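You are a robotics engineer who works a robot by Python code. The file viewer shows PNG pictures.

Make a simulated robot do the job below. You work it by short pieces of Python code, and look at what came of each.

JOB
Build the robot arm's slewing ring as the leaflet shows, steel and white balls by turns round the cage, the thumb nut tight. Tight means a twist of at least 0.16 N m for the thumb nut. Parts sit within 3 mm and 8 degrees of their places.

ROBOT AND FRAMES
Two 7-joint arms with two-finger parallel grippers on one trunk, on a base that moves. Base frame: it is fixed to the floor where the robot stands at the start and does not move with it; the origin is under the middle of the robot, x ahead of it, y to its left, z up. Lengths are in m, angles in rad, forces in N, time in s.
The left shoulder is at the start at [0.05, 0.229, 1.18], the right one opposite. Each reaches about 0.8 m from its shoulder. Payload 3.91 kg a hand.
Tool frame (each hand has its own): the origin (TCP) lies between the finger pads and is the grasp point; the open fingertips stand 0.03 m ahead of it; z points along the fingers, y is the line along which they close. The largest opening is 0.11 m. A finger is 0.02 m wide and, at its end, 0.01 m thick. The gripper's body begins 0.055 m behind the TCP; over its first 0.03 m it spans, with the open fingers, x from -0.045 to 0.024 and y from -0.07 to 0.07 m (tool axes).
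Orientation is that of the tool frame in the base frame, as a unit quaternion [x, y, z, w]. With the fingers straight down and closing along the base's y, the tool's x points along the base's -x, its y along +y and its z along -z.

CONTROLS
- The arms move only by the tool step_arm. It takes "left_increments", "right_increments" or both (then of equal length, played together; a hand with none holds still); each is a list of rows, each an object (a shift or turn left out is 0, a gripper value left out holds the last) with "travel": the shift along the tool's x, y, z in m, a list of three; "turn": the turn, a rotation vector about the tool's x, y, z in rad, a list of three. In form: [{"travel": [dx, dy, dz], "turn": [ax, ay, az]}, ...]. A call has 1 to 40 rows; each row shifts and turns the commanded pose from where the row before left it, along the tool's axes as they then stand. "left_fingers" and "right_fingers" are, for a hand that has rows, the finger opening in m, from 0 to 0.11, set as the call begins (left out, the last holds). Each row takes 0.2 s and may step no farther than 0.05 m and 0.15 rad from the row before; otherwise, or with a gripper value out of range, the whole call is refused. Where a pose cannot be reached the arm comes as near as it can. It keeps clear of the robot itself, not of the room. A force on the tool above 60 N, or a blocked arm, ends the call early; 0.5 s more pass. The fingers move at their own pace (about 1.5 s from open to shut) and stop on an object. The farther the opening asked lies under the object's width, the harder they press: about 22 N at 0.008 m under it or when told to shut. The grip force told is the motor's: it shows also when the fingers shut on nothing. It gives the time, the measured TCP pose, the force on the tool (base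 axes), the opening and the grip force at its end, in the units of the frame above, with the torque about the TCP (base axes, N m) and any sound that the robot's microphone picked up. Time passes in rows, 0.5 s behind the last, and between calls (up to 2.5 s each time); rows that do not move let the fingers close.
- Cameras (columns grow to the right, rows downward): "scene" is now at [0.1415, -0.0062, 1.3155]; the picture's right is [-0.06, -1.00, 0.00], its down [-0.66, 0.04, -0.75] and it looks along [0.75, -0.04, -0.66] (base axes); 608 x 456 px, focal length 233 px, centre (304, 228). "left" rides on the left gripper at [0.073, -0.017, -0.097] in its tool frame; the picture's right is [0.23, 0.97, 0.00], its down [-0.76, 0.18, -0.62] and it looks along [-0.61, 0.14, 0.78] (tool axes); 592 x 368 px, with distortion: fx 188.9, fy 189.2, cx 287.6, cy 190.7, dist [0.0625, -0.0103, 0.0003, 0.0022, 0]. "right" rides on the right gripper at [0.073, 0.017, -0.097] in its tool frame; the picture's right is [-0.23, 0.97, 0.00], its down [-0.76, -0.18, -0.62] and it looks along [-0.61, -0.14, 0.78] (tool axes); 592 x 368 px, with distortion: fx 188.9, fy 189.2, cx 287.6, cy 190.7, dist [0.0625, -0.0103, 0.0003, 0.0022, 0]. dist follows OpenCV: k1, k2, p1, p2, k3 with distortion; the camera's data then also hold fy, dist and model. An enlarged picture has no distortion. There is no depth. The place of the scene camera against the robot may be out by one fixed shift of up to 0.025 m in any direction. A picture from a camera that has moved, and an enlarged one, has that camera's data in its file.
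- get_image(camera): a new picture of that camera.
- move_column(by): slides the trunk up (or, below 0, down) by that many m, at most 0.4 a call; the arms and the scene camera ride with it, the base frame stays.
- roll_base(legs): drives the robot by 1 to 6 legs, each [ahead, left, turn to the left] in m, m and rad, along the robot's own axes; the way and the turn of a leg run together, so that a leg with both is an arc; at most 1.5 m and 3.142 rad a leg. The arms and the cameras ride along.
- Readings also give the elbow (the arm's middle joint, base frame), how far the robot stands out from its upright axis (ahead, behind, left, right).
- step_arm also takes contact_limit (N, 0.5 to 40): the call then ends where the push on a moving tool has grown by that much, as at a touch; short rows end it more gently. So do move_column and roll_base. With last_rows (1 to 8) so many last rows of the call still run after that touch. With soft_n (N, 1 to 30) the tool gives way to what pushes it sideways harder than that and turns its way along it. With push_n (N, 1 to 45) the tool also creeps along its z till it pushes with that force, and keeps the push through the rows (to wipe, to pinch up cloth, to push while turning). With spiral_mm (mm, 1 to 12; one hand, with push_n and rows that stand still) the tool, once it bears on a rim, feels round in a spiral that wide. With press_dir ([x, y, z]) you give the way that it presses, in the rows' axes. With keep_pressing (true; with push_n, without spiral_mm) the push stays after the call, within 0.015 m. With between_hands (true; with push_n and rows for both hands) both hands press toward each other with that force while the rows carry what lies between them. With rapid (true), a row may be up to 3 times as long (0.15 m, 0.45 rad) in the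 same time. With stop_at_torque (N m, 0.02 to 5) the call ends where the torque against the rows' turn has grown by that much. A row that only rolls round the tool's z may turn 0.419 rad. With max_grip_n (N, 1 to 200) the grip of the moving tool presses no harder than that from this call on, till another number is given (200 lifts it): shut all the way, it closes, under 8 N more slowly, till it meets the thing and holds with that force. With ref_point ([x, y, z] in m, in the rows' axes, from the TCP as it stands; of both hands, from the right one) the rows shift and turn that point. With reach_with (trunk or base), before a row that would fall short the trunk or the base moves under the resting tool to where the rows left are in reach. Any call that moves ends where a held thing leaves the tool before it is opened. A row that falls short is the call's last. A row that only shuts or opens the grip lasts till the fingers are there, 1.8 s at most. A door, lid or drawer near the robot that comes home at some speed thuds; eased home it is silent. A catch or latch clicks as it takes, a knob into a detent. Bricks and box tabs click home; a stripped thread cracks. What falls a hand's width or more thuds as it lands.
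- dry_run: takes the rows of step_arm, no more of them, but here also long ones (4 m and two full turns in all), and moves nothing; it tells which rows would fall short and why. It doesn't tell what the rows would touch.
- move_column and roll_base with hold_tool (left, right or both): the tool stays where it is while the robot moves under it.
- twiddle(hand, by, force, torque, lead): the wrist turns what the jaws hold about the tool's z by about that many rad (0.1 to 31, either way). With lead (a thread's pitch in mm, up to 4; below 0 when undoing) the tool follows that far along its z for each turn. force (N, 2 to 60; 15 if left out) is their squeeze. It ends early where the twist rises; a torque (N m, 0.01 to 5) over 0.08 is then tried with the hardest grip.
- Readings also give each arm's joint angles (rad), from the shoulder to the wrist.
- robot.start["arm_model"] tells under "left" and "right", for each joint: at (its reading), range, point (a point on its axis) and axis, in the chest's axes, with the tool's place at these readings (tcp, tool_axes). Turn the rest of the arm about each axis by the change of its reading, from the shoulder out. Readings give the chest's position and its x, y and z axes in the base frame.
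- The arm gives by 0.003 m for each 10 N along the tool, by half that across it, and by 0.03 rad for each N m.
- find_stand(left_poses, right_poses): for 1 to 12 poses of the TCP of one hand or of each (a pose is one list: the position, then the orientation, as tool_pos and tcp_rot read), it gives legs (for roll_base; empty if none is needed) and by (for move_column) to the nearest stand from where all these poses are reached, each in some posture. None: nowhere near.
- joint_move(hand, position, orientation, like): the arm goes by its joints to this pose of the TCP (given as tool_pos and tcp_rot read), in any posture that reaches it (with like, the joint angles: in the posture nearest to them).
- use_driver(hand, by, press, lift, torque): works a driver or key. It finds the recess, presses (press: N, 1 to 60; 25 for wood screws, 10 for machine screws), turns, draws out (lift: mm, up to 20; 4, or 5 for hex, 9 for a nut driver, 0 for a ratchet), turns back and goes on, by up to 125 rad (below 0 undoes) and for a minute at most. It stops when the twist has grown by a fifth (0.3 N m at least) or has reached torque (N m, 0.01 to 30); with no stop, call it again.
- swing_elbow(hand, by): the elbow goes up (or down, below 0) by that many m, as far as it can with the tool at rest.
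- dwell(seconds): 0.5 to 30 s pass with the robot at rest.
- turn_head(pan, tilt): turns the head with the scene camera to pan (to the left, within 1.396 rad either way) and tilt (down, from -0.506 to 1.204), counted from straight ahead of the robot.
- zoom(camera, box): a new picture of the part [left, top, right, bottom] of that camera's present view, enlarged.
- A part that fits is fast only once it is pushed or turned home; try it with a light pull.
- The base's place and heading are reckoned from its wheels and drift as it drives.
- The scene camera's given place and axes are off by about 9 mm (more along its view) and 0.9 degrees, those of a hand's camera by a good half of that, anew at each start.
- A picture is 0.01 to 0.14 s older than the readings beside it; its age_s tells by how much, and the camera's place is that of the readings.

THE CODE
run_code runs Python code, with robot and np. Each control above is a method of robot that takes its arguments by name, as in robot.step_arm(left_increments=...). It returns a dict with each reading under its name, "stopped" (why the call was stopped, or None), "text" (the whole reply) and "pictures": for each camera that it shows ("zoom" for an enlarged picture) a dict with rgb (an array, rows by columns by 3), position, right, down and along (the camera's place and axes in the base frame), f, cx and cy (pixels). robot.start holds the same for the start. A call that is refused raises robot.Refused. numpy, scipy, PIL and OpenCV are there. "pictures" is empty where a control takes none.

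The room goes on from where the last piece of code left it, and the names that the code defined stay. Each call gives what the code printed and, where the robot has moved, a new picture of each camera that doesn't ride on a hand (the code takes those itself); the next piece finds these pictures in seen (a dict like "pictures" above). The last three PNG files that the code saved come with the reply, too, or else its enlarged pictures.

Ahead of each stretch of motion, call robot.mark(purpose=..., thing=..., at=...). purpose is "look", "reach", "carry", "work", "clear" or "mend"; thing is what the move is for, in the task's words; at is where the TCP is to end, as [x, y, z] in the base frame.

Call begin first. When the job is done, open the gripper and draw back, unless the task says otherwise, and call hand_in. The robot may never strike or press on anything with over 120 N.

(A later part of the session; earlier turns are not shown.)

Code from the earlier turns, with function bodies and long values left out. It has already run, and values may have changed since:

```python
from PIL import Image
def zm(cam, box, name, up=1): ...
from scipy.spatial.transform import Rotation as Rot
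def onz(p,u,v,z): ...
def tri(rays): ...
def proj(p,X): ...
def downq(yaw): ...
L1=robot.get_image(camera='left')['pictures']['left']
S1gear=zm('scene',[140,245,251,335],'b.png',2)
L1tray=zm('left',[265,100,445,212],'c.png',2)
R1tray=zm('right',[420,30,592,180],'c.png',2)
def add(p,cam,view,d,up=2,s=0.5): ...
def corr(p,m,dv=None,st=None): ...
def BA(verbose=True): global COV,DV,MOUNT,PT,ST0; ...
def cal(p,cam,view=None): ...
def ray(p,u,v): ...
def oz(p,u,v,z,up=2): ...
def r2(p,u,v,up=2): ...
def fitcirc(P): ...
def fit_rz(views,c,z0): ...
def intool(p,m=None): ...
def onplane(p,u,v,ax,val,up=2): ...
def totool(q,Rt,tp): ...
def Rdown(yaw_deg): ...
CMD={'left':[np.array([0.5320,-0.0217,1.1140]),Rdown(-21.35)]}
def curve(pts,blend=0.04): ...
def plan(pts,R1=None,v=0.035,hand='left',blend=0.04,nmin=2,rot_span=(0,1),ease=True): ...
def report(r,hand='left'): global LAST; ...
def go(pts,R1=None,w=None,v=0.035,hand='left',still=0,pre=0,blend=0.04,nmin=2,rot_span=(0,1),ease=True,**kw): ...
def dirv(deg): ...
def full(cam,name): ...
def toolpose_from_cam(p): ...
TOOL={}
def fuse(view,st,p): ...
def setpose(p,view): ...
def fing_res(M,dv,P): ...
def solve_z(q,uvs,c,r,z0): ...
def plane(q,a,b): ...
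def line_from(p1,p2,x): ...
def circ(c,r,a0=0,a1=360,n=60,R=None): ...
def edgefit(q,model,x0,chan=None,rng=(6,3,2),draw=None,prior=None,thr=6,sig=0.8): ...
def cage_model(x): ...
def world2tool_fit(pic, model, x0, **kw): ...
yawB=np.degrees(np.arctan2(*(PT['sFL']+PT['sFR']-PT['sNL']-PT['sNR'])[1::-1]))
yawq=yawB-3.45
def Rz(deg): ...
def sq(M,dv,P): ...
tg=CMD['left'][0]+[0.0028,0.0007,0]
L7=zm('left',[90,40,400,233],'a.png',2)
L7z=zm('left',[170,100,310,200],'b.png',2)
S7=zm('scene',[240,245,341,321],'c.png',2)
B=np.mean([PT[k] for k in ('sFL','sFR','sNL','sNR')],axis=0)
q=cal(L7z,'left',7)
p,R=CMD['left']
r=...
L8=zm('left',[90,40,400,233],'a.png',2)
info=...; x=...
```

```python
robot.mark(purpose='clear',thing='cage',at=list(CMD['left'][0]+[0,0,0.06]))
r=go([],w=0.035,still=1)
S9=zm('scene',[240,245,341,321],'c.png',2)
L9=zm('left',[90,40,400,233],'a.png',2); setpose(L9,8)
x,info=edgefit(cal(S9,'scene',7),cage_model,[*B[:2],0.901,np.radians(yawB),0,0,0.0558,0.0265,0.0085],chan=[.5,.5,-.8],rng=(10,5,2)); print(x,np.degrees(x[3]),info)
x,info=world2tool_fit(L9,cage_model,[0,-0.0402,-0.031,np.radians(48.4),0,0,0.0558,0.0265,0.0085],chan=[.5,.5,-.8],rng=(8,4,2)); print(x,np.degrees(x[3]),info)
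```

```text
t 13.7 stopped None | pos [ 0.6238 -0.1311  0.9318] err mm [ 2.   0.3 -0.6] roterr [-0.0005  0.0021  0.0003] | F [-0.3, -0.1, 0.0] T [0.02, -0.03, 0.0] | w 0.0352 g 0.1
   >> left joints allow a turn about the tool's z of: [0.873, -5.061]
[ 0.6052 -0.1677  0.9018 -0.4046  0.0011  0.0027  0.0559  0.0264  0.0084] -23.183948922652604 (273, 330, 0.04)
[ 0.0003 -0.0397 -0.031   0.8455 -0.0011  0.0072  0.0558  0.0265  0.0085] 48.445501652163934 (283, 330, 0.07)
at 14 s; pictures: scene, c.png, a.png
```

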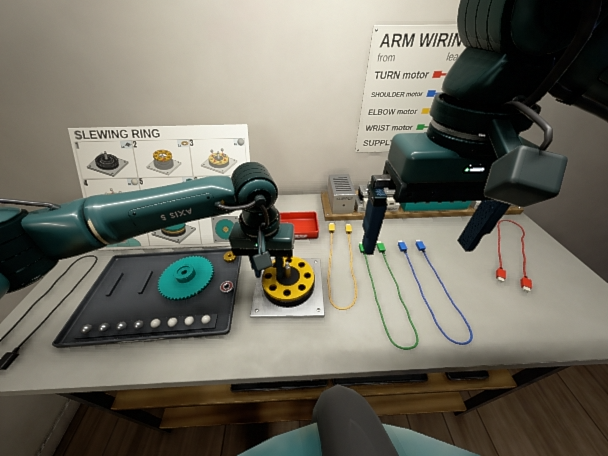

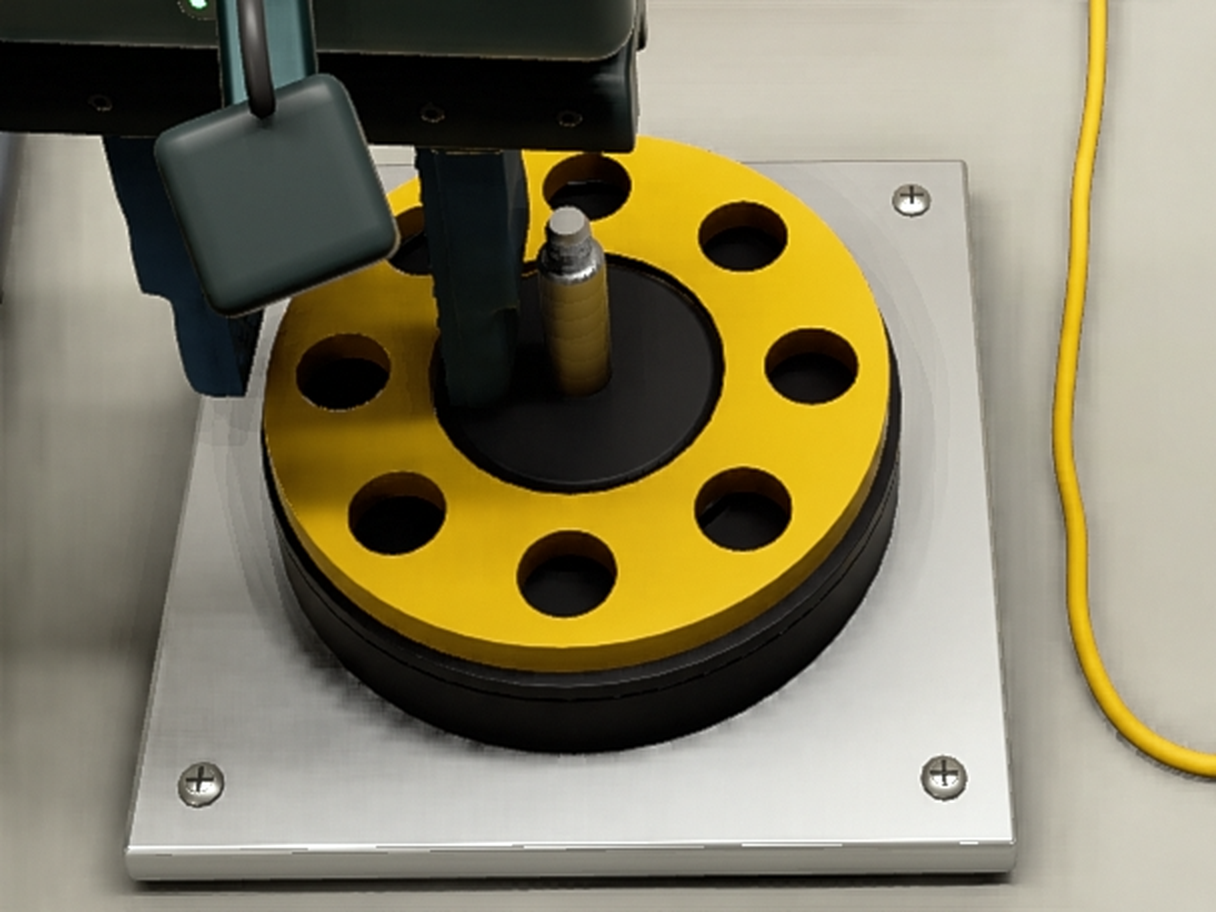

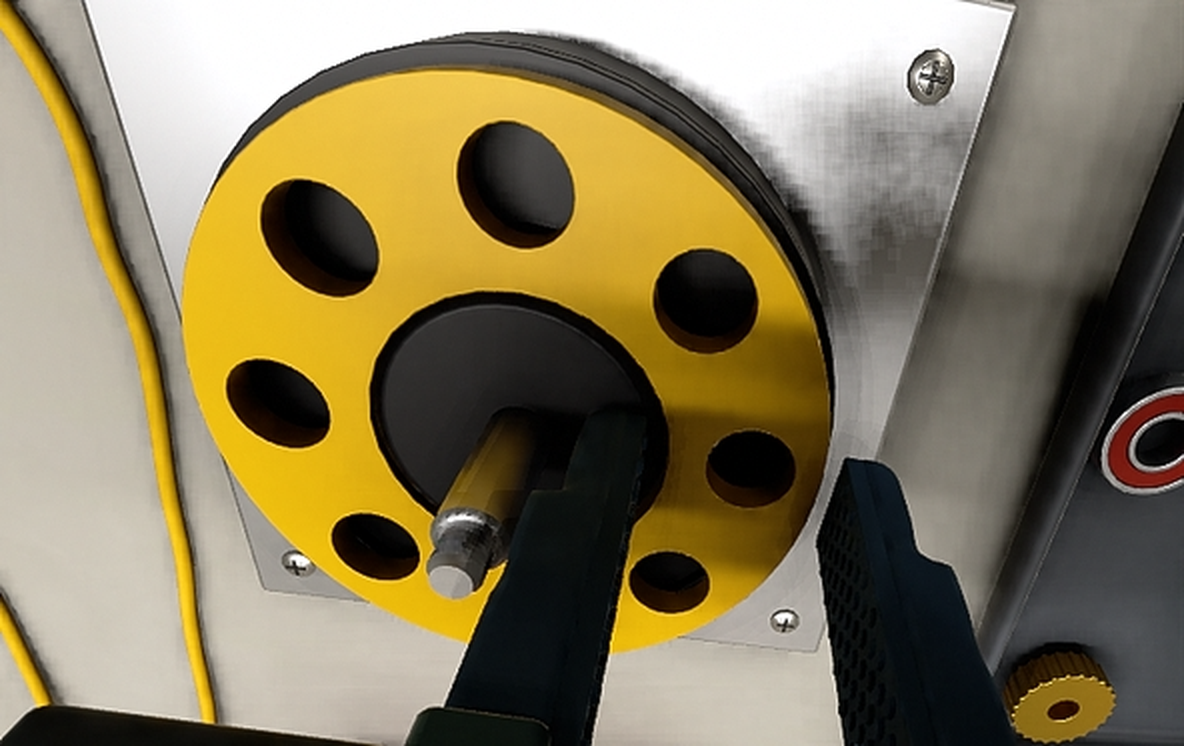

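```python
CAGE=np.array([0.6050,-0.1678,0.9015]); yawC=-23.2
q=cal(L1tray,'left',1); nrm=dirv(-19.2)
for nme,uv,z in [('ridge',(400,98),0.875),('ridge',(160,52),0.875),('inner foot',(400,119),0.866),('strip front top',(400,153),0.869),('strip back',(400,258),0.869)]:
    print(nme,((oz(q,*uv,z)-PT['w2'])@nrm).round(4))
print('strip corner',tri([r2(q,240,125),r2(cal(R1tray,'right',1),725,122),r2(cal(S1gear,'scene',1),795,816)]))
print('strip corner2',tri([r2(q,219,222),r2(cal(R1tray,'right',1),693,225),r2(cal(S1gear,'scene',1),821,680)]))
print('strip foot',tri([r2(cal(R1tray,'right',1),716,118),r2(cal(S1gear,'scene',1),799,826),r2(q,240,118)]))
im=Image.fromarray(L1tray['rgb']).crop((40,0,260,140)).resize((1100,700),Image.LANCZOS); im.save('a.png')
for k,(u,v) in dict(a=(264,195),b=(326,195),c=(295,163),d=(295,227)).items():
    o,d=r2(q,u,v); print(k,np.linalg.norm(np.cross(PT['w1']-o,d)))
```

```text
ridge -0.0291
ridge -0.0288
inner foot -0.0215
strip front top -0.0139
strip back 0.0143
strip corner (array([ 0.5731, -0.0013,  0.8675]), [0.0003282446203816227, 0.00019918417004314643, 0.00039101976184457873])
strip corner2 (array([ 0.5988, -0.01  ,  0.8676]), [0.00028400356315278803, 0.00011180118027243589, 0.00020051375208997578])
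strip foot (array([ 0.5725, -0.0011,  0.8641]), [0.0002577463278316661, 0.0002886527508567549, 0.0002921993433524065])
a 0.008215280037922741
b 0.00812309552976881
c 0.008032980310265055
d 0.008123216005119225
at 14 s; pictures: a.png
```

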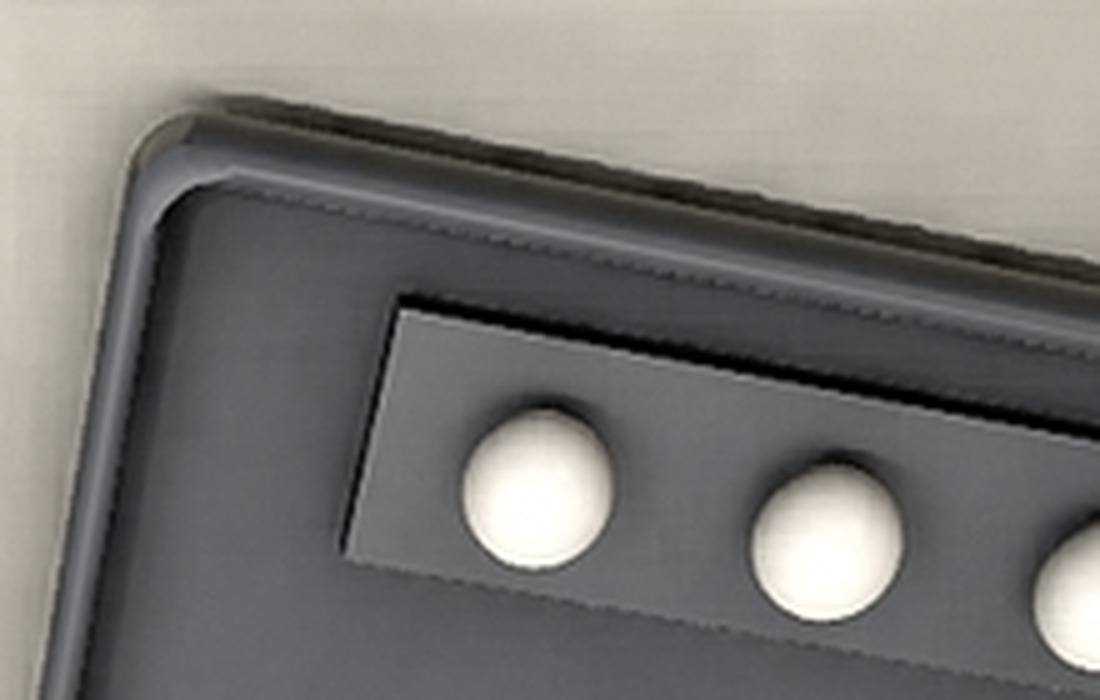

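```python
class Sphere:
    def __init__(s,q,r=0.008,n=60): s.o=q['position']; s.r=r; s.n=n
    def fr(s,x):
        d=x[:3]-s.o; L=np.linalg.norm(d); d=d/L; a=np.cross(d,[0,1.,0]); a/=np.linalg.norm(a); b=np.cross(d,a)
        t=np.linspace(0,2*np.pi,s.n,endpoint=False); e=np.outer(np.cos(t),a)+np.outer(np.sin(t),b); return d,L,e
    def __call__(s,x):
        d,L,e=s.fr(x); r=s.r if len(x)<4 else x[3]
        return x[:3]-d*r*r/L+e*r*np.sqrt(1-r*r/L/L),e,np.zeros(s.n)
    def tan(s,x):
        d,L,e=s.fr(x); return np.cross(e,d)
FL=np.diag([-1.,1,-1])
def upq(pic):
    q=intool(pic)
    for k in ('position','right','down','along'): q[k]=FL@q[k]
    return q
def up2world(R): return R*Rot.from_matrix(FL)
def fused(r,pic):
    a,Ra=toolpose_from_cam(pic); return (a+np.array(r['left_tool_pos']))/2, Rot.concatenate([Ra,Rot.from_quat(r['left_tcp_rot'])]).mean()
def zoom_at(Xup,half,name=None):
    u,v=proj(upq(L1),Xup)[0]
    z=robot.zoom(camera='left',box=[max(0,int(u-half)),max(0,int(v-half*0.62)),int(u+half),int(v+half*0.62)])['pictures']['zoom']
    if name: Image.fromarray(z['rgb']).resize((1184,746),Image.LANCZOS).save(name)
    return z
def see_ball(r,Xw,name='a.png'):
    t=np.array(r['left_tool_pos']); R=Rot.from_quat(r['left_tcp_rot'])
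    pic=zoom_at(up2world(R).inv().apply(Xw-t),50); t,R=fused(r,pic); W=up2world(R)
    x0=W.inv().apply(Xw-t); q=upq(pic)
    x,info=edgefit(q,Sphere(q),x0,rng=(20,8,3),draw=name,prior=lambda y:[(y[2]-x0[2])/0.002],thr=2.5)
    return x,info,t,W,pic
yawb=70.8; GZ=0.0255
CMD['left'][0]=CMD['left'][0]+[0.001,-0.0003,-0.0002]
p,R=CMD['left']; b=PT['s1'].copy()
hov=b+[0,0,GZ+0.016]
wp=[p+[0,0,0.012],p+0.06*dirv(yawq+90)+[0,0,0.04],hov+[0,-0.03,0.045],hov+[0,0,0.012],hov]
rows,_,_=plan(wp,Rdown(yawb),v=0.045,rot_span=(0.15,0.9)); print(len(rows),robot.dry_run(left_increments=rows)['text'])
robot.mark(purpose='reach',thing='steel ball',at=list(b+[0,0,GZ]))
r=go(wp,Rdown(yawb),w=0.023,v=0.045,rot_span=(0.15,0.9))
print(r['left_joint angles'],r['left_elbow'])
x,info,t,W,pic=see_ball(r,b); print(x,info,'world',t+W.apply(x),b)
P10=full('left','b.png')
```

```text
22 every row is in reach
t 18.5 stopped None | pos [0.6332 0.1319 0.9175] err mm [0.1 0.1 0.7] roterr [-0.0016 -0.0012 -0.0003] | F [0.4, 0.4, -0.4] T [0.01, -0.01, 0.04] | w 0.023 g 0.0
   >> left joints allow a turn about the tool's z of: [2.269, -3.665]
[1.126, 1.326, -1.358, 2.128, -1.778, 1.44, -0.73] [0.5013, 0.3971, 1.1518]
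[ 0.0012  0.0005 -0.0432] (60, 60, 0.19) world [0.6333 0.1327 0.8743] [0.6331 0.1318 0.8753]
at 18 s; pictures: scene, a.png, b.png
```

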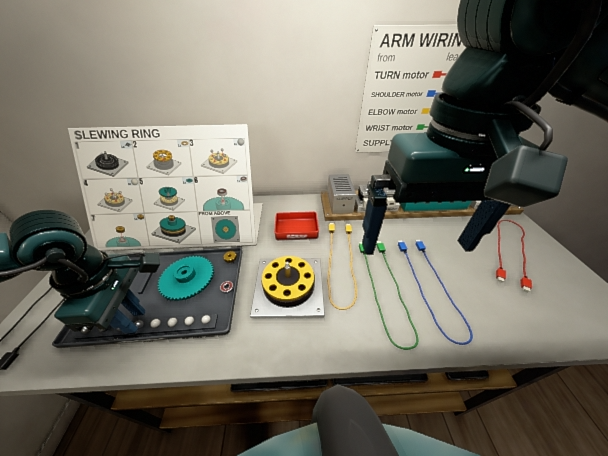

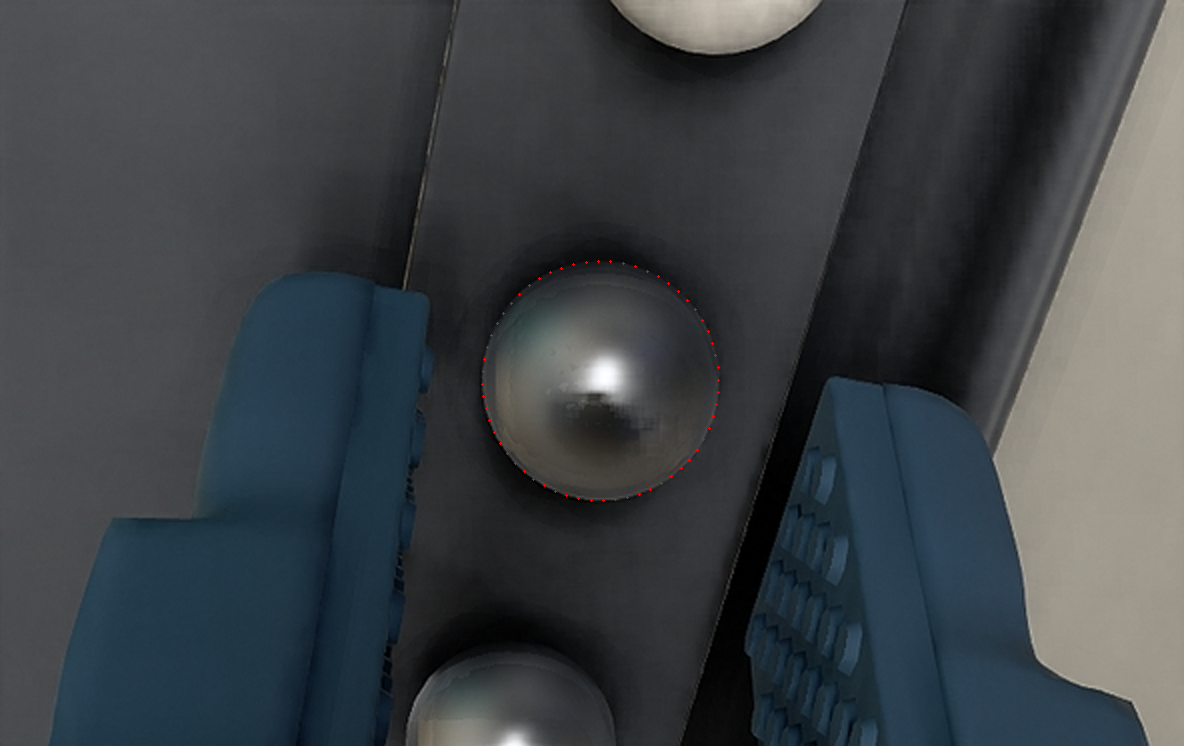

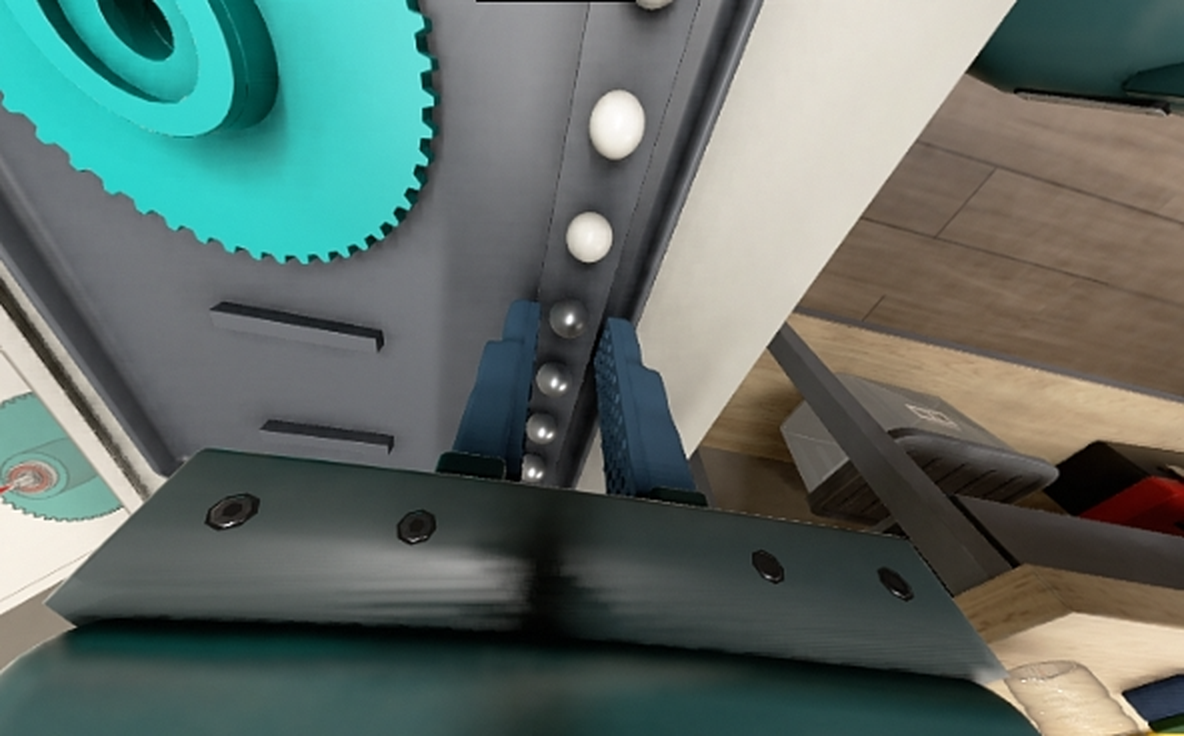

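```python
p,R=CMD['left']
r=go([p+W.apply([0.001,0.0004,0])+[0,0,-0.0172]],v=0.012)
r=go([],w=0.006,still=1)
def see_held(name='a.png'):
    x0=np.array([0,0,-GZ]); pic=zoom_at(x0,45); q=upq(pic)
    x,info=edgefit(q,Sphere(q),x0,rng=(14,6,3),draw=name,prior=lambda y:[(y[2]-x0[2])/0.002,y[1]/0.0005],thr=2.5)
    return x,info
print(see_held())
```

```text
t 19.2 stopped None | pos [0.6337 0.1315 0.9011] err mm [ 0.7 -1.3  1.5] roterr [-0.0016 -0.0012 -0.0003] | F [0.0, -0.2, 0.2] T [0.02, -0.01, -0.03] | w 0.023 g 0.0
   >> left joints allow a turn about the tool's z of: [2.269, -3.665]
t 19.8 stopped None | pos [0.6337 0.1314 0.9012] err mm [ 0.7 -1.4  1.6] roterr [-0.0016 -0.0012 -0.0003] | F [-0.1, 0.0, 0.1] T [0.0, 0.0, 0.01] | w 0.0146 g 18.5
   >> left joints allow a turn about the tool's z of: [2.269, -3.665]
(array([ 0.0003,  0.0001, -0.0268]), (51, 60, 0.23))
at 20 s; pictures: scene, a.png
```

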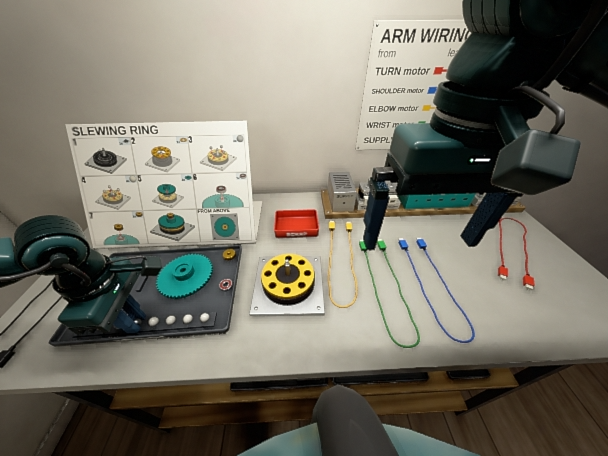

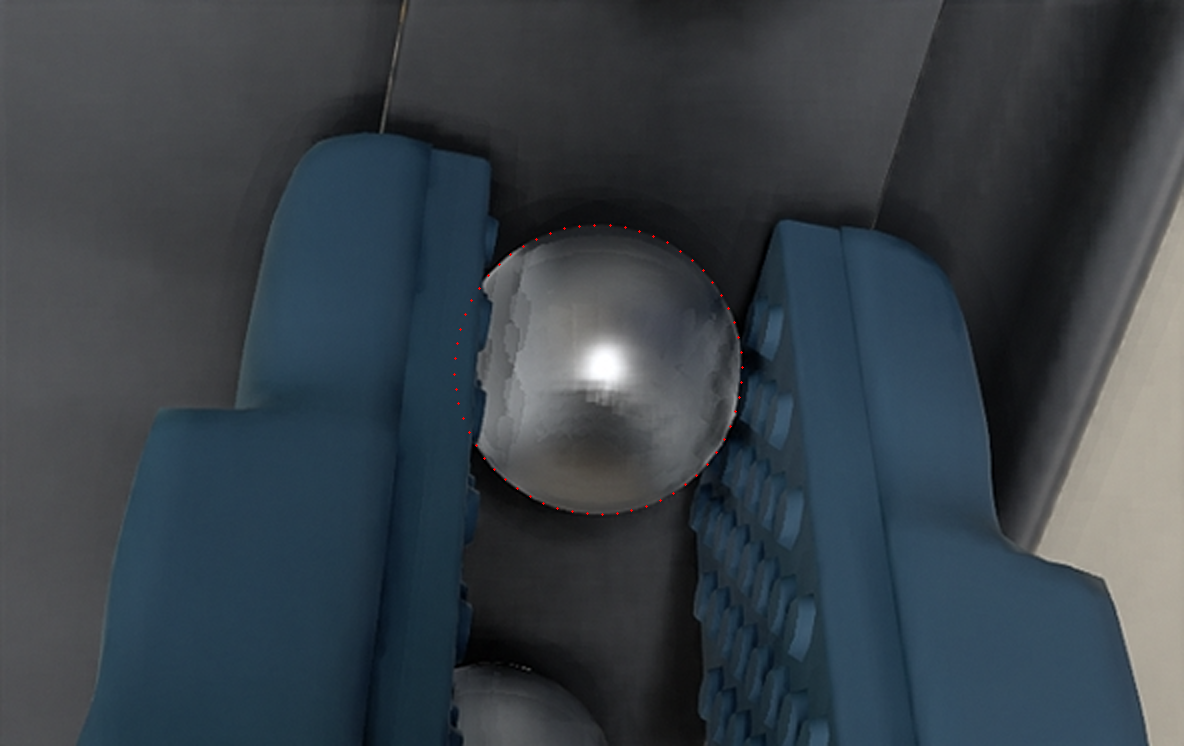

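```python
def hole(k): return CAGE+0.042*dirv(yawC+45*k)
def see_cage(r,name='b.png',rng=(10,5,2)):
    t=np.array(r['left_tool_pos']); R=Rot.from_quat(r['left_tcp_rot']); W=up2world(R)
    uv=proj(upq(L1),W.inv().apply(circ(CAGE,0.058)[0]-t))
    lo=np.maximum(uv.min(0),[0,0]); hi=np.minimum(uv.max(0),[592,260])
    pic=robot.zoom(camera='left',box=[int(lo[0]),int(lo[1]),int(hi[0]),int(hi[1])])['pictures']['zoom']
    t,R=fused(r,pic); W=up2world(R); q=upq(pic)
    yaw=np.degrees(np.arctan2(*W.apply([1,0,0])[1::-1]))
    x0=np.r_[W.inv().apply(CAGE-t),np.radians(yawC-yaw),0,0]
    x,info=edgefit(q,cage_model,x0,chan=[.5,.5,-.9],rng=rng,draw=name,prior=lambda y:[y[4]/0.005,y[5]/0.005])
    print('cage world',t+W.apply(x[:3]),'yaw',round(np.degrees(x[3])+yaw,2),'tilt',x[4:6],info)
    return x,t,W,pic
def hole_up(x,k): return x[:3]+Rot.from_rotvec([x[4],x[5],0]).apply(0.042*dirv(np.degrees(x[3])+45*k))
def carry_ball(k,yaw,zfly=0.975):
    p,R=CMD['left']; h=hole(k); hov=h+[0,0,0.0315+0.014]; D=hov-p; D[2]=0
    w1=p+0.2*D; w1[2]=0.955; w2=p+0.8*D; w2[2]=zfly
    if zfly>0.98: w2=p+0.6*D; w2[2]=zfly
    wp=[p+[0,0,0.02],w1,w2,np.r_[hov[:2],zfly-0.008],hov]
    robot.mark(purpose='carry',thing=THING,at=list(h+[0,0,0.0315]))
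    return go(wp,Rdown(yaw),v=0.048,rot_span=(0.1,0.85))
THING='steel ball'
r=carry_ball(0,yawb)
hb,info=see_held(); print(hb,info)
x,t,W,pic=see_cage(r); print('hole in tool',hole_up(x,0))
```

```text
t 22.4 stopped None | pos [ 0.6449 -0.1867  0.9461] err mm [ 1.3 -2.4 -0.9] roterr [-0.0016 -0.0012 -0.0003] | F [0.1, 0.4, -0.5] T [0.03, 0.0, 0.01] | w 0.0146 g 18.1
   >> left joints allow a turn about the tool's z of: [2.618, -3.491]
[ 0.0003  0.0001 -0.0268] (47, 60, 0.23)
cage world [ 0.6056 -0.1683  0.9022] yaw -23.23 tilt [0.0012 0.0011] (237, 330, 0.23)
hole in tool [ 0.0006  0.0002 -0.0434]
at 22 s; pictures: scene, a.png, b.png
```

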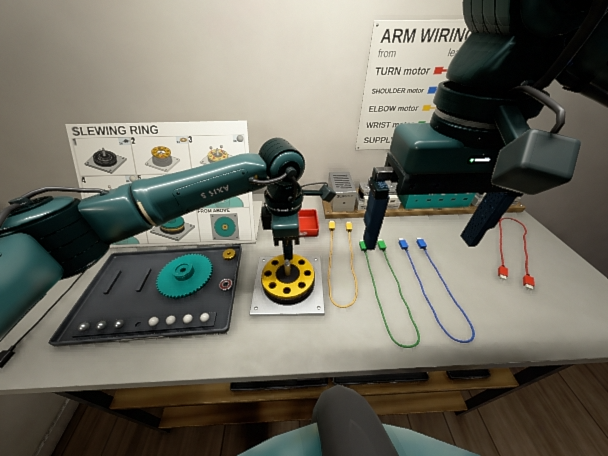

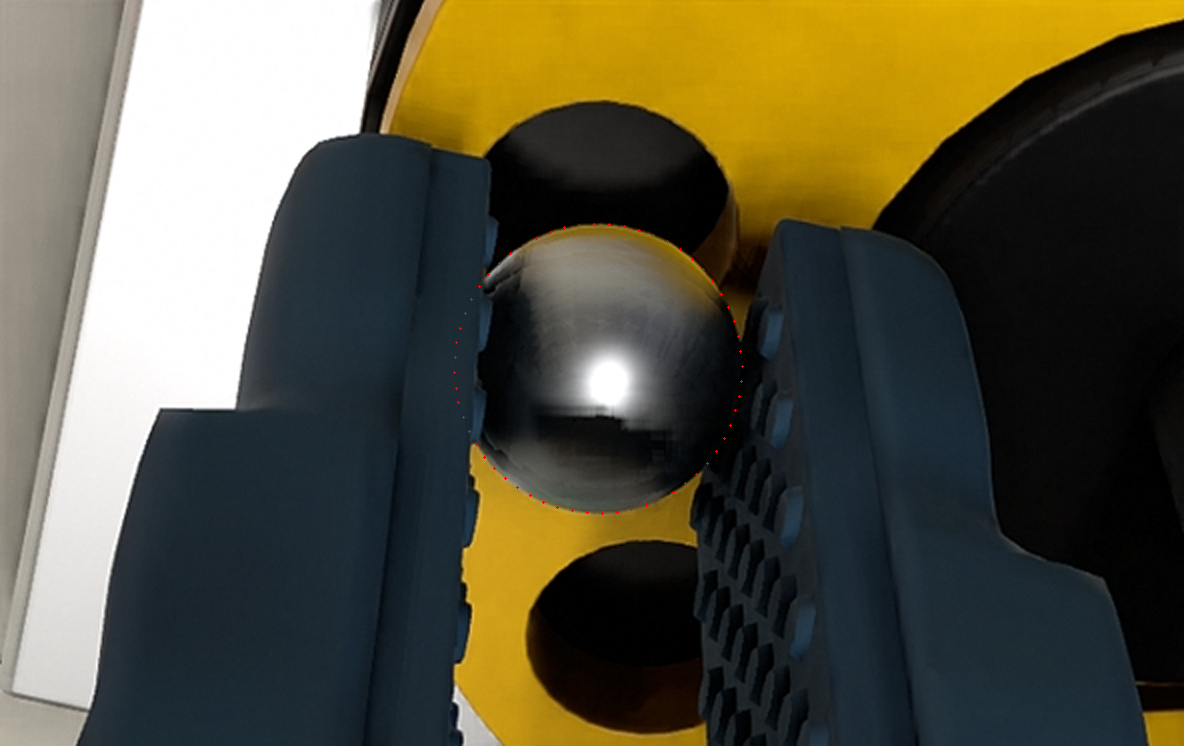

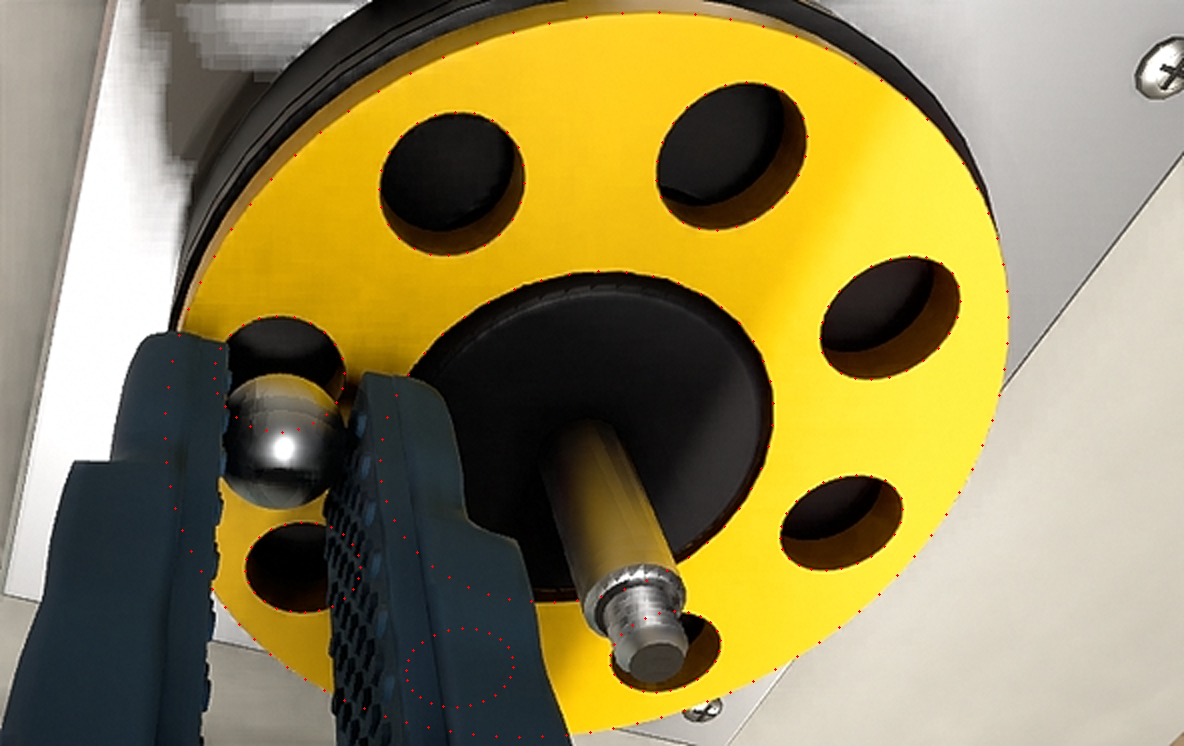

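```python
def set_ball(x,k,hb,W,gap=0.0316):
    h=hole_up(x,k); d=W.apply([h[0]-hb[0],h[1]-hb[1],h[2]+gap]); print('corr mm',(d*1000).round(1))
    assert np.linalg.norm(d[:2])<0.005 and -0.02<d[2]<-0.005
    p,R=CMD['left']
    r=go([p+d*[1,1,0.5],p+d],v=0.009,blend=0.005)
    robot.mark(purpose='clear',thing=THING,at=list(p+d+[0,0,0.04]))
    r=go([],w=0.023,still=1); return r
r=set_ball(x,0,hb,W)
x,t,W,pic=see_cage(r)
_=zm('scene',[240,245,341,321],'c.png',2)
```

```text
corr mm [  0.1   0.4 -11.8]
t 23.1 stopped None | pos [ 0.6459 -0.1845  0.9343] err mm [ 2.2 -0.5 -0.9] roterr [-0.0016 -0.0012 -0.0003] | F [0.0, 0.7, -0.8] T [-0.03, -0.03, 0.01] | w 0.0146 g 18.8
   >> left joints allow a turn about the tool's z of: [2.618, -3.491]
t 23.7 stopped None | pos [ 0.646  -0.1845  0.9343] err mm [ 2.3 -0.5 -0.9] roterr [-0.0016 -0.0012 -0.0003] | F [0.3, 0.8, -0.9] T [0.02, 0.01, -0.03] | w 0.0235 g 0.2
   >> left joints allow a turn about the tool's z of: [2.618, -3.491]
cage world [ 0.606  -0.1676  0.9013] yaw -23.2 tilt [0.0024 0.001 ] (256, 330, 0.22)
at 24 s; pictures: scene, b.png, c.png
```

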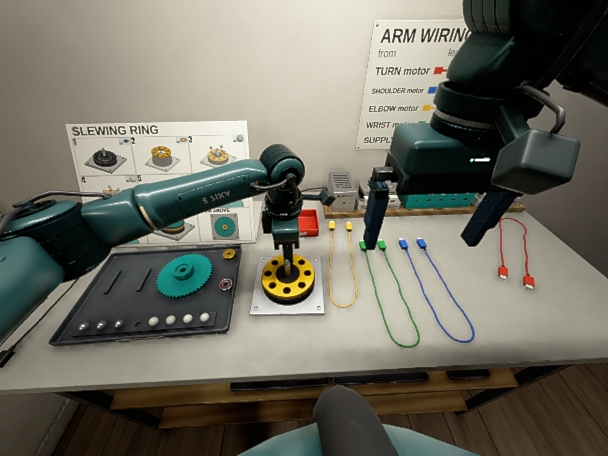

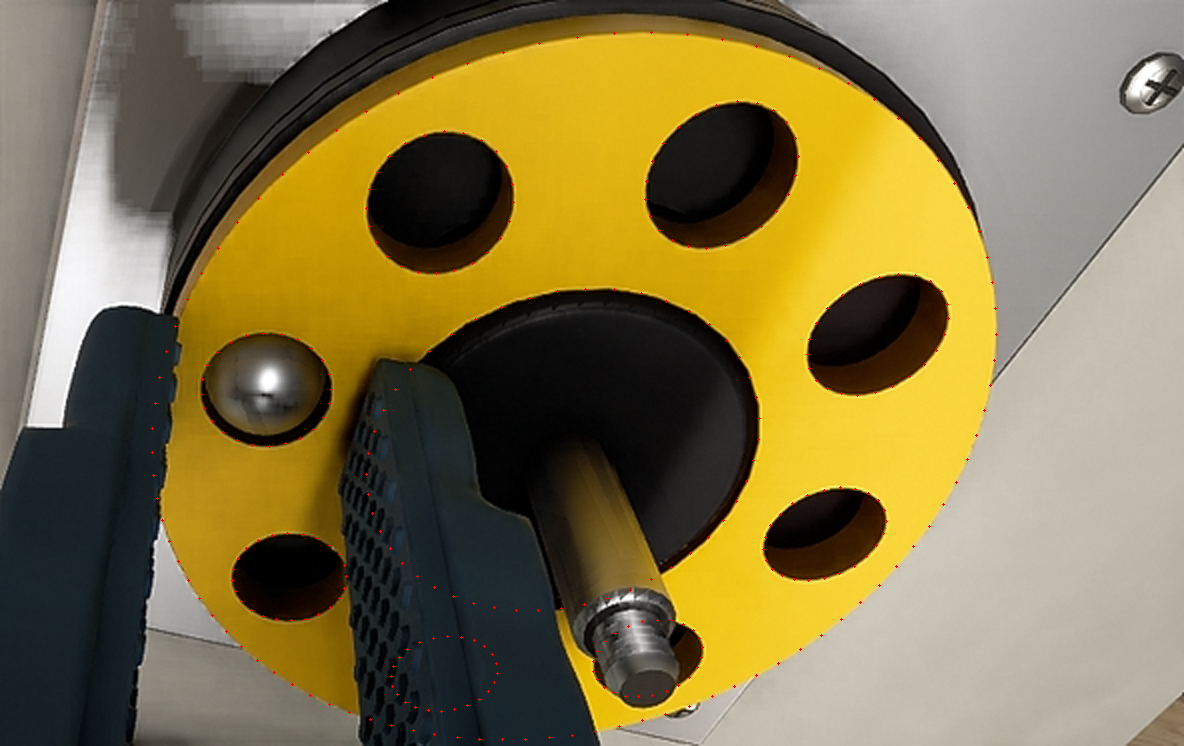

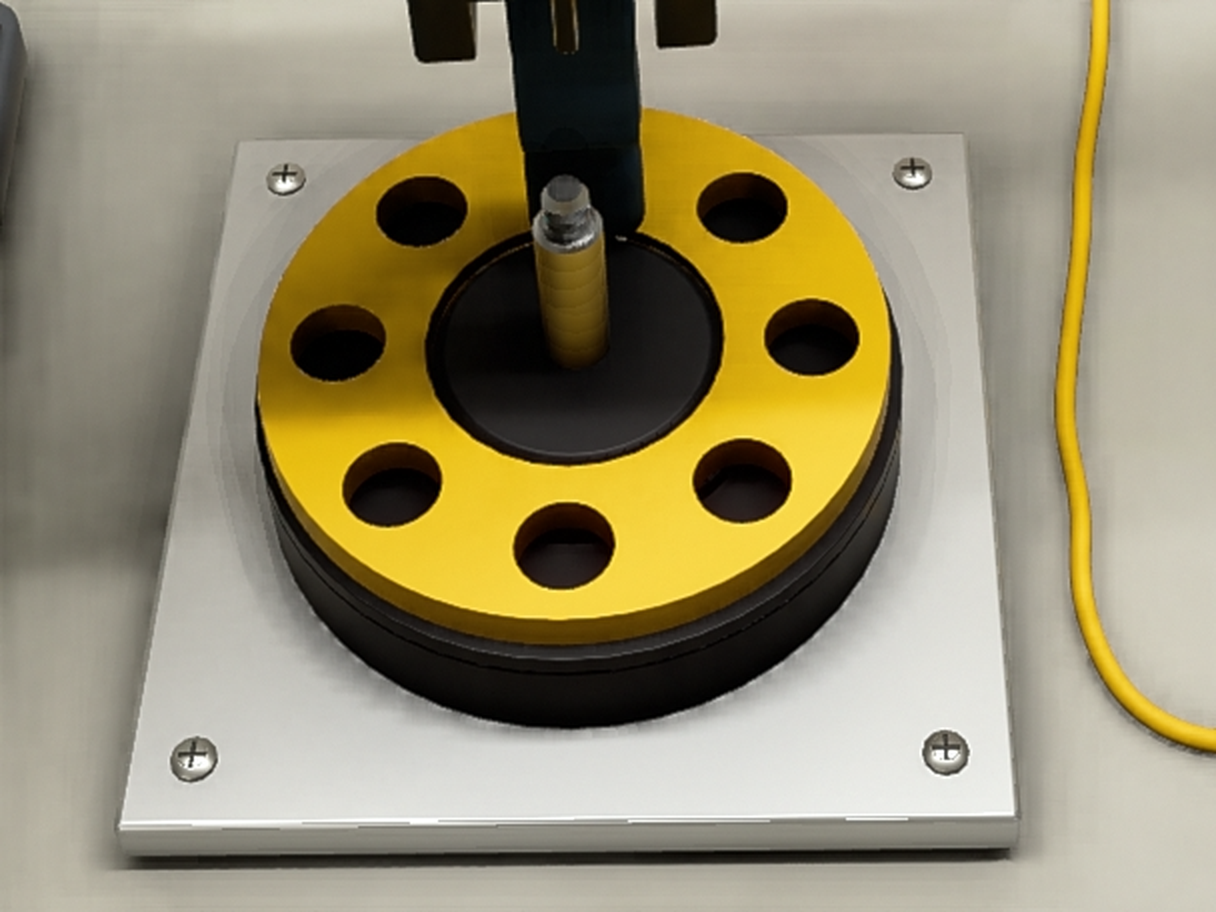

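```python
def post_clear(wp,R1,w,ball=False,**kw):
    rows,_,_=plan(wp,R1,**kw); p,R=CMD['left']; best=9
    zs=np.linspace(0.902,0.944,22); post=np.c_[np.tile(B[:2],(22,1)),zs]; rad=np.where(zs<0.934,0.006,0.004)
    for row in rows:
        for f in np.linspace(0.1,1,10):
            pp=p+R.apply(np.array(row['travel'])*f); RR=R*Rot.from_rotvec(np.array(row['turn'])*f)
            X=RR.inv().apply(post-pp); X[:,1]=np.abs(X[:,1])
            for lo,hi in (([-0.01,w/2,0.0],[0.01,w/2+0.01,0.03]),([-0.011,w/2,-0.055],[0.011,w/2+0.016,0.003])):
                d=np.linalg.norm(np.maximum(0,np.maximum(np.array(lo)-X,X-np.array(hi))),axis=1)-rad; best=min(best,d.min())
            if ball: best=min(best,(np.linalg.norm(X-[0,0,0.027],axis=1)-0.008-rad).min())
        p=p+R.apply(row['travel']); R=R*Rot.from_rotvec(row['turn'])
    return round(best,4),len(rows)
def reach_ball(name,ztop=0.982):
    p,R=CMD['left']; b=PT[name].copy(); b[2]=0.875; hov=b+[0,0,GZ+0.016]; D=hov-p; D[2]=0
    w2=p+0.8*D; w2[2]=0.957
    wp=[np.r_[p[:2],ztop],w2,hov+[0,0,0.02],hov]; kw=dict(v=0.048,rot_span=(0.25,0.9),blend=0.035)
    c=post_clear(wp,Rdown(yawb),0.023,**kw); print('post clear',c); assert c[0]>0.004
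    robot.mark(purpose='reach',thing=THING,at=list(b+[0,0,GZ]))
    r=go(wp,Rdown(yawb),**kw)
    x,info,t,W,pic=see_ball(r,b); print('ball',x,info,'world',t+W.apply(x),b)
    assert info[0]>40 and np.linalg.norm(x[:2])<0.005 and abs(x[2]+GZ+0.016)<0.004
    p,R=CMD['left']; d=W.apply([x[0],x[1],0])+[0,0,x[2]+GZ]
    go([p+d*[1,1,0.45],p+d],v=0.012,blend=0.005)
    r=go([],w=0.006,still=1); hb,info=see_held(); print('held',hb,info)
    assert 0.013<r['left_grip_width']<0.0165
    return r
def carry_ball(k,yaw,zfly=0.975):
    p,R=CMD['left']; h=hole(k); hov=h+[0,0,0.0315+0.014]; D=hov-p; D[2]=0
    w1=p+0.15*D; w1[2]=0.95; w2=p+0.65*D; w2[2]=zfly
    wp=[p+[0,0,0.02],w1,w2,np.r_[hov[:2],zfly],hov]; kw=dict(v=0.048,rot_span=(0.1,0.85),blend=0.035)
    c=post_clear(wp,Rdown(yaw),0.015,ball=True,**kw); print('post clear',c); assert c[0]>0.006
    robot.mark(purpose='carry',thing=THING,at=list(h+[0,0,0.0315]))
    return go(wp,Rdown(yaw),**kw)
CMD['left'][0]=CMD['left'][0]+[0.0005,0,0]
r=reach_ball('s2')
r=carry_ball(6,yawb,0.993)
hb,info=see_held(); print(hb,info)
x,t,W,pic=see_cage(r); print('hole in tool',hole_up(x,6))
```

```text
post clear (np.float64(0.0092), 12)
t 26.5 stopped None | pos [0.6447 0.1615 0.916 ] err mm [ 1.  -0.3 -0.5] roterr [ 0.0005  0.0028 -0.0031] | F [0.2, -1.1, -0.3] T [0.0, -0.01, 0.0] | w 0.0235 g 0.0
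   >> left joints allow a turn about the tool's z of: [2.094, -3.84]
ball [ 0.0017  0.0006 -0.0421] (57, 60, 0.22) world [0.6445 0.1637 0.8736] [0.6437 0.1618 0.875 ]
t 27.4 stopped None | pos [0.643  0.1625 0.9001] err mm [-0.7 -1.1  0.2] roterr [ 0.0005  0.0028 -0.0003] | F [-0.2, 0.1, -0.2] T [-0.01, -0.03, 0.01] | w 0.0235 g 0.1
   >> left joints allow a turn about the tool's z of: [2.094, -3.84]
t 28.3 stopped None | pos [0.6431 0.1624 0.9003] err mm [-0.6 -1.2  0.4] roterr [-0.0012  0.0016 -0.0003] | F [-0.2, -0.7, 0.1] T [0.03, -0.03, 0.0] | w 0.0147 g 17.2
   >> left joints allow a turn about the tool's z of: [2.094, -3.84]
held [-0.0001  0.0001 -0.0252] (52, 60, 0.26)
post clear (np.float64(0.0121), 13)
t 31.2 stopped None | pos [ 0.5862 -0.208   0.945 ] err mm [-2.3 -1.6 -2. ] roterr [ 0.0016  0.0012 -0.0003] | F [-0.8, 0.0, -0.4] T [0.02, 0.01, 0.0] | w 0.0147 g 16.6
   >> left joints allow a turn about the tool's z of: [2.793, -3.316]
[-0.0002  0.0001 -0.0251] (40, 60, 0.03)
cage world [ 0.6049 -0.167   0.9014] yaw -23.13 tilt [-0.0029  0.0025] (183, 330, 0.24)
hole in tool [ 0.0023 -0.0018 -0.0437]
at 31 s; pictures: scene, a.png, b.png
```

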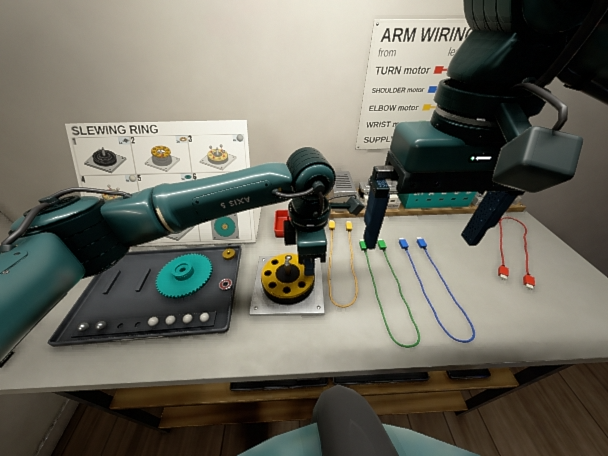

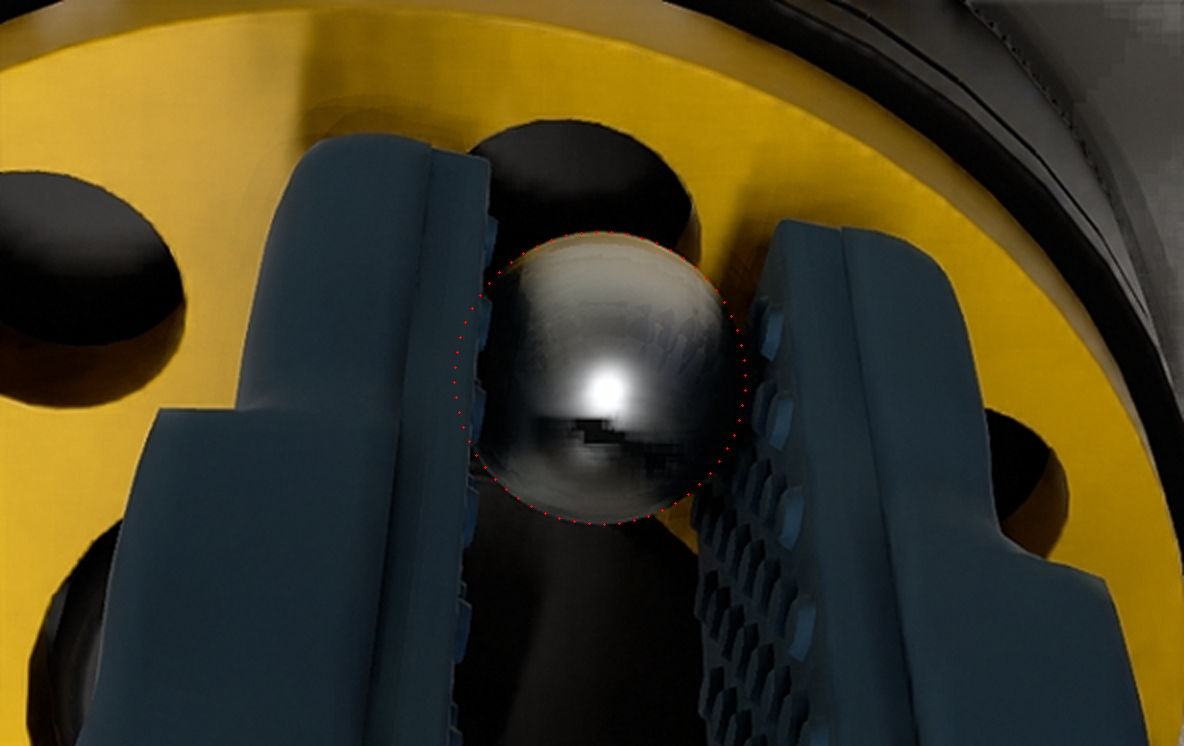

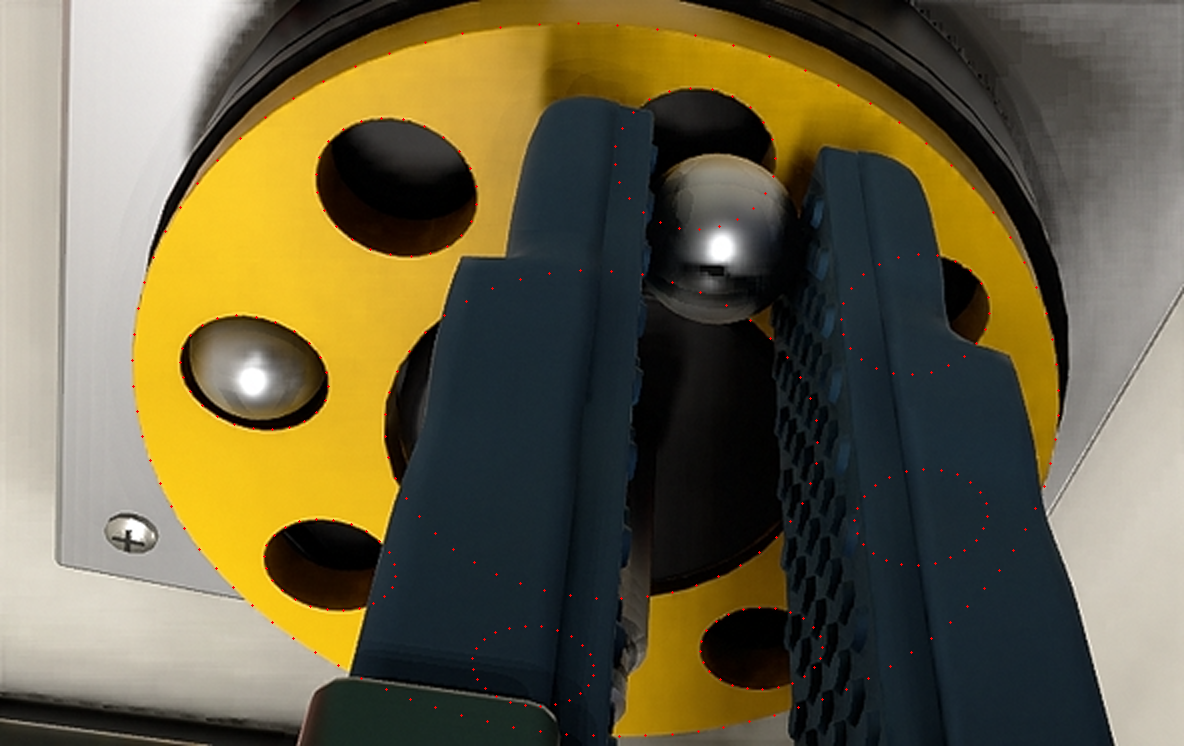

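```python
def set_ball(x,k,hb,W,gap=0.0316,gain=0.8):
    h=hole_up(x,k); d=W.apply([gain*(h[0]-hb[0]),gain*(h[1]-hb[1]),h[2]+gap]); print('corr mm',(d*1000).round(1))
    assert np.linalg.norm(d[:2])<0.005 and -0.02<d[2]<-0.005
    p,R=CMD['left']
    r=go([p+d*[1,1,0.5],p+d],v=0.009,blend=0.005)
    x,t,W,pic=see_cage(r,name=None); h=hole_up(x,k); print('left over mm',((h-hb)*1000).round(1))
    assert np.linalg.norm((h-hb)[:2])<0.0025
    robot.mark(purpose='clear',thing=THING,at=list(p+d+[0,0,0.04]))
    r=go([],w=0.023,still=1); return r
r=set_ball(x,6,hb,W)
x,t,W,pic=see_cage(r,'c.png')
r=reach_ball('s3',0.993)
r=carry_ball(4,yawb,0.968)
hb,info=see_held(); print(hb,info)
x,t,W,pic=see_cage(r); print('hole in tool',hole_up(x,4))
```

```text
corr mm [  2.1   1.4 -12.1]
t 32.1 stopped None | pos [ 0.5888 -0.2068  0.9339] err mm [-1.7 -1.8 -1. ] roterr [ 0.0005  0.0028 -0.0031] | F [0.6, 0.1, 0.1] T [0.02, 0.01, 0.03] | w 0.0147 g 16.9
   >> left joints allow a turn about the tool's z of: [2.793, -3.316]
cage world [ 0.6049 -0.1682  0.9019] yaw -23.19 tilt [-0.0032  0.0022] (172, 330, 0.21)
left over mm [-0.  -0.7 -6.9]
t 32.6 stopped None | pos [ 0.5888 -0.2067  0.9338] err mm [-1.7 -1.7 -1.1] roterr [ 0.0005  0.0028 -0.0003] | F [0.6, 0.5, 0.3] T [-0.02, -0.03, -0.02] | w 0.0227 g 0.0
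   >> left joints allow a turn about the tool's z of: [2.793, -3.316]
cage world [ 0.6049 -0.1682  0.902 ] yaw -23.1 tilt [-0.0022  0.0025] (174, 330, 0.22)
post clear (np.float64(0.0089), 14)
t 35.8 stopped None | pos [0.6546 0.1924 0.9174] err mm [0.4 0.2 0.9] roterr [ 0.0005  0.0028 -0.0031] | F [-1.0, 0.8, -0.7] T [0.0, 0.0, 0.01] | w 0.0227 g 0.1
   >> left joints allow a turn about the tool's z of: [1.92, -3.84]
ball [ 0.0011  0.0001 -0.0429] (55, 60, 0.2) world [0.6538 0.1936 0.8743] [0.6542 0.1922 0.875 ]
t 36.6 stopped None | pos [0.6533 0.1932 0.8988] err mm [-1.2 -0.1 -0.3] roterr [ 0.0005  0.0028 -0.0003] | F [0.4, 0.2, 0.8] T [-0.02, -0.03, 0.0] | w 0.0227 g 0.1
   >> left joints allow a turn about the tool's z of: [1.92, -3.84]
t 37.4 stopped None | pos [0.6534 0.1931 0.8989] err mm [-1.1 -0.2 -0.2] roterr [ 0.0005  0.0028 -0.0031] | F [0.4, 0.2, 0.0] T [0.01, -0.03, 0.0] | w 0.0146 g 16.0
   >> left joints allow a turn about the tool's z of: [1.92, -3.84]
held [ 0.0001  0.0001 -0.0247] (50, 60, 0.21)
post clear (np.float64(0.014), 12)
t 40.2 stopped None | pos [ 0.5647 -0.1511  0.9447] err mm [-1.7  0.2 -2.3] roterr [ 0.0005  0.0028 -0.0003] | F [0.9, 0.0, 0.0] T [0.01, -0.01, -0.01] | w 0.0146 g 16.4
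   >> left joints allow a turn about the tool's z of: [2.793, -3.142]
[-0.0002  0.0001 -0.0244] (43, 60, 0.22)
cage world [ 0.6044 -0.1672  0.9014] yaw -23.16 tilt [-0.0015  0.0029] (270, 330, 0.23)
hole in tool [ 0.0011 -0.0013 -0.0434]
at 40 s; pictures: scene, c.png, a.png, b.png
```

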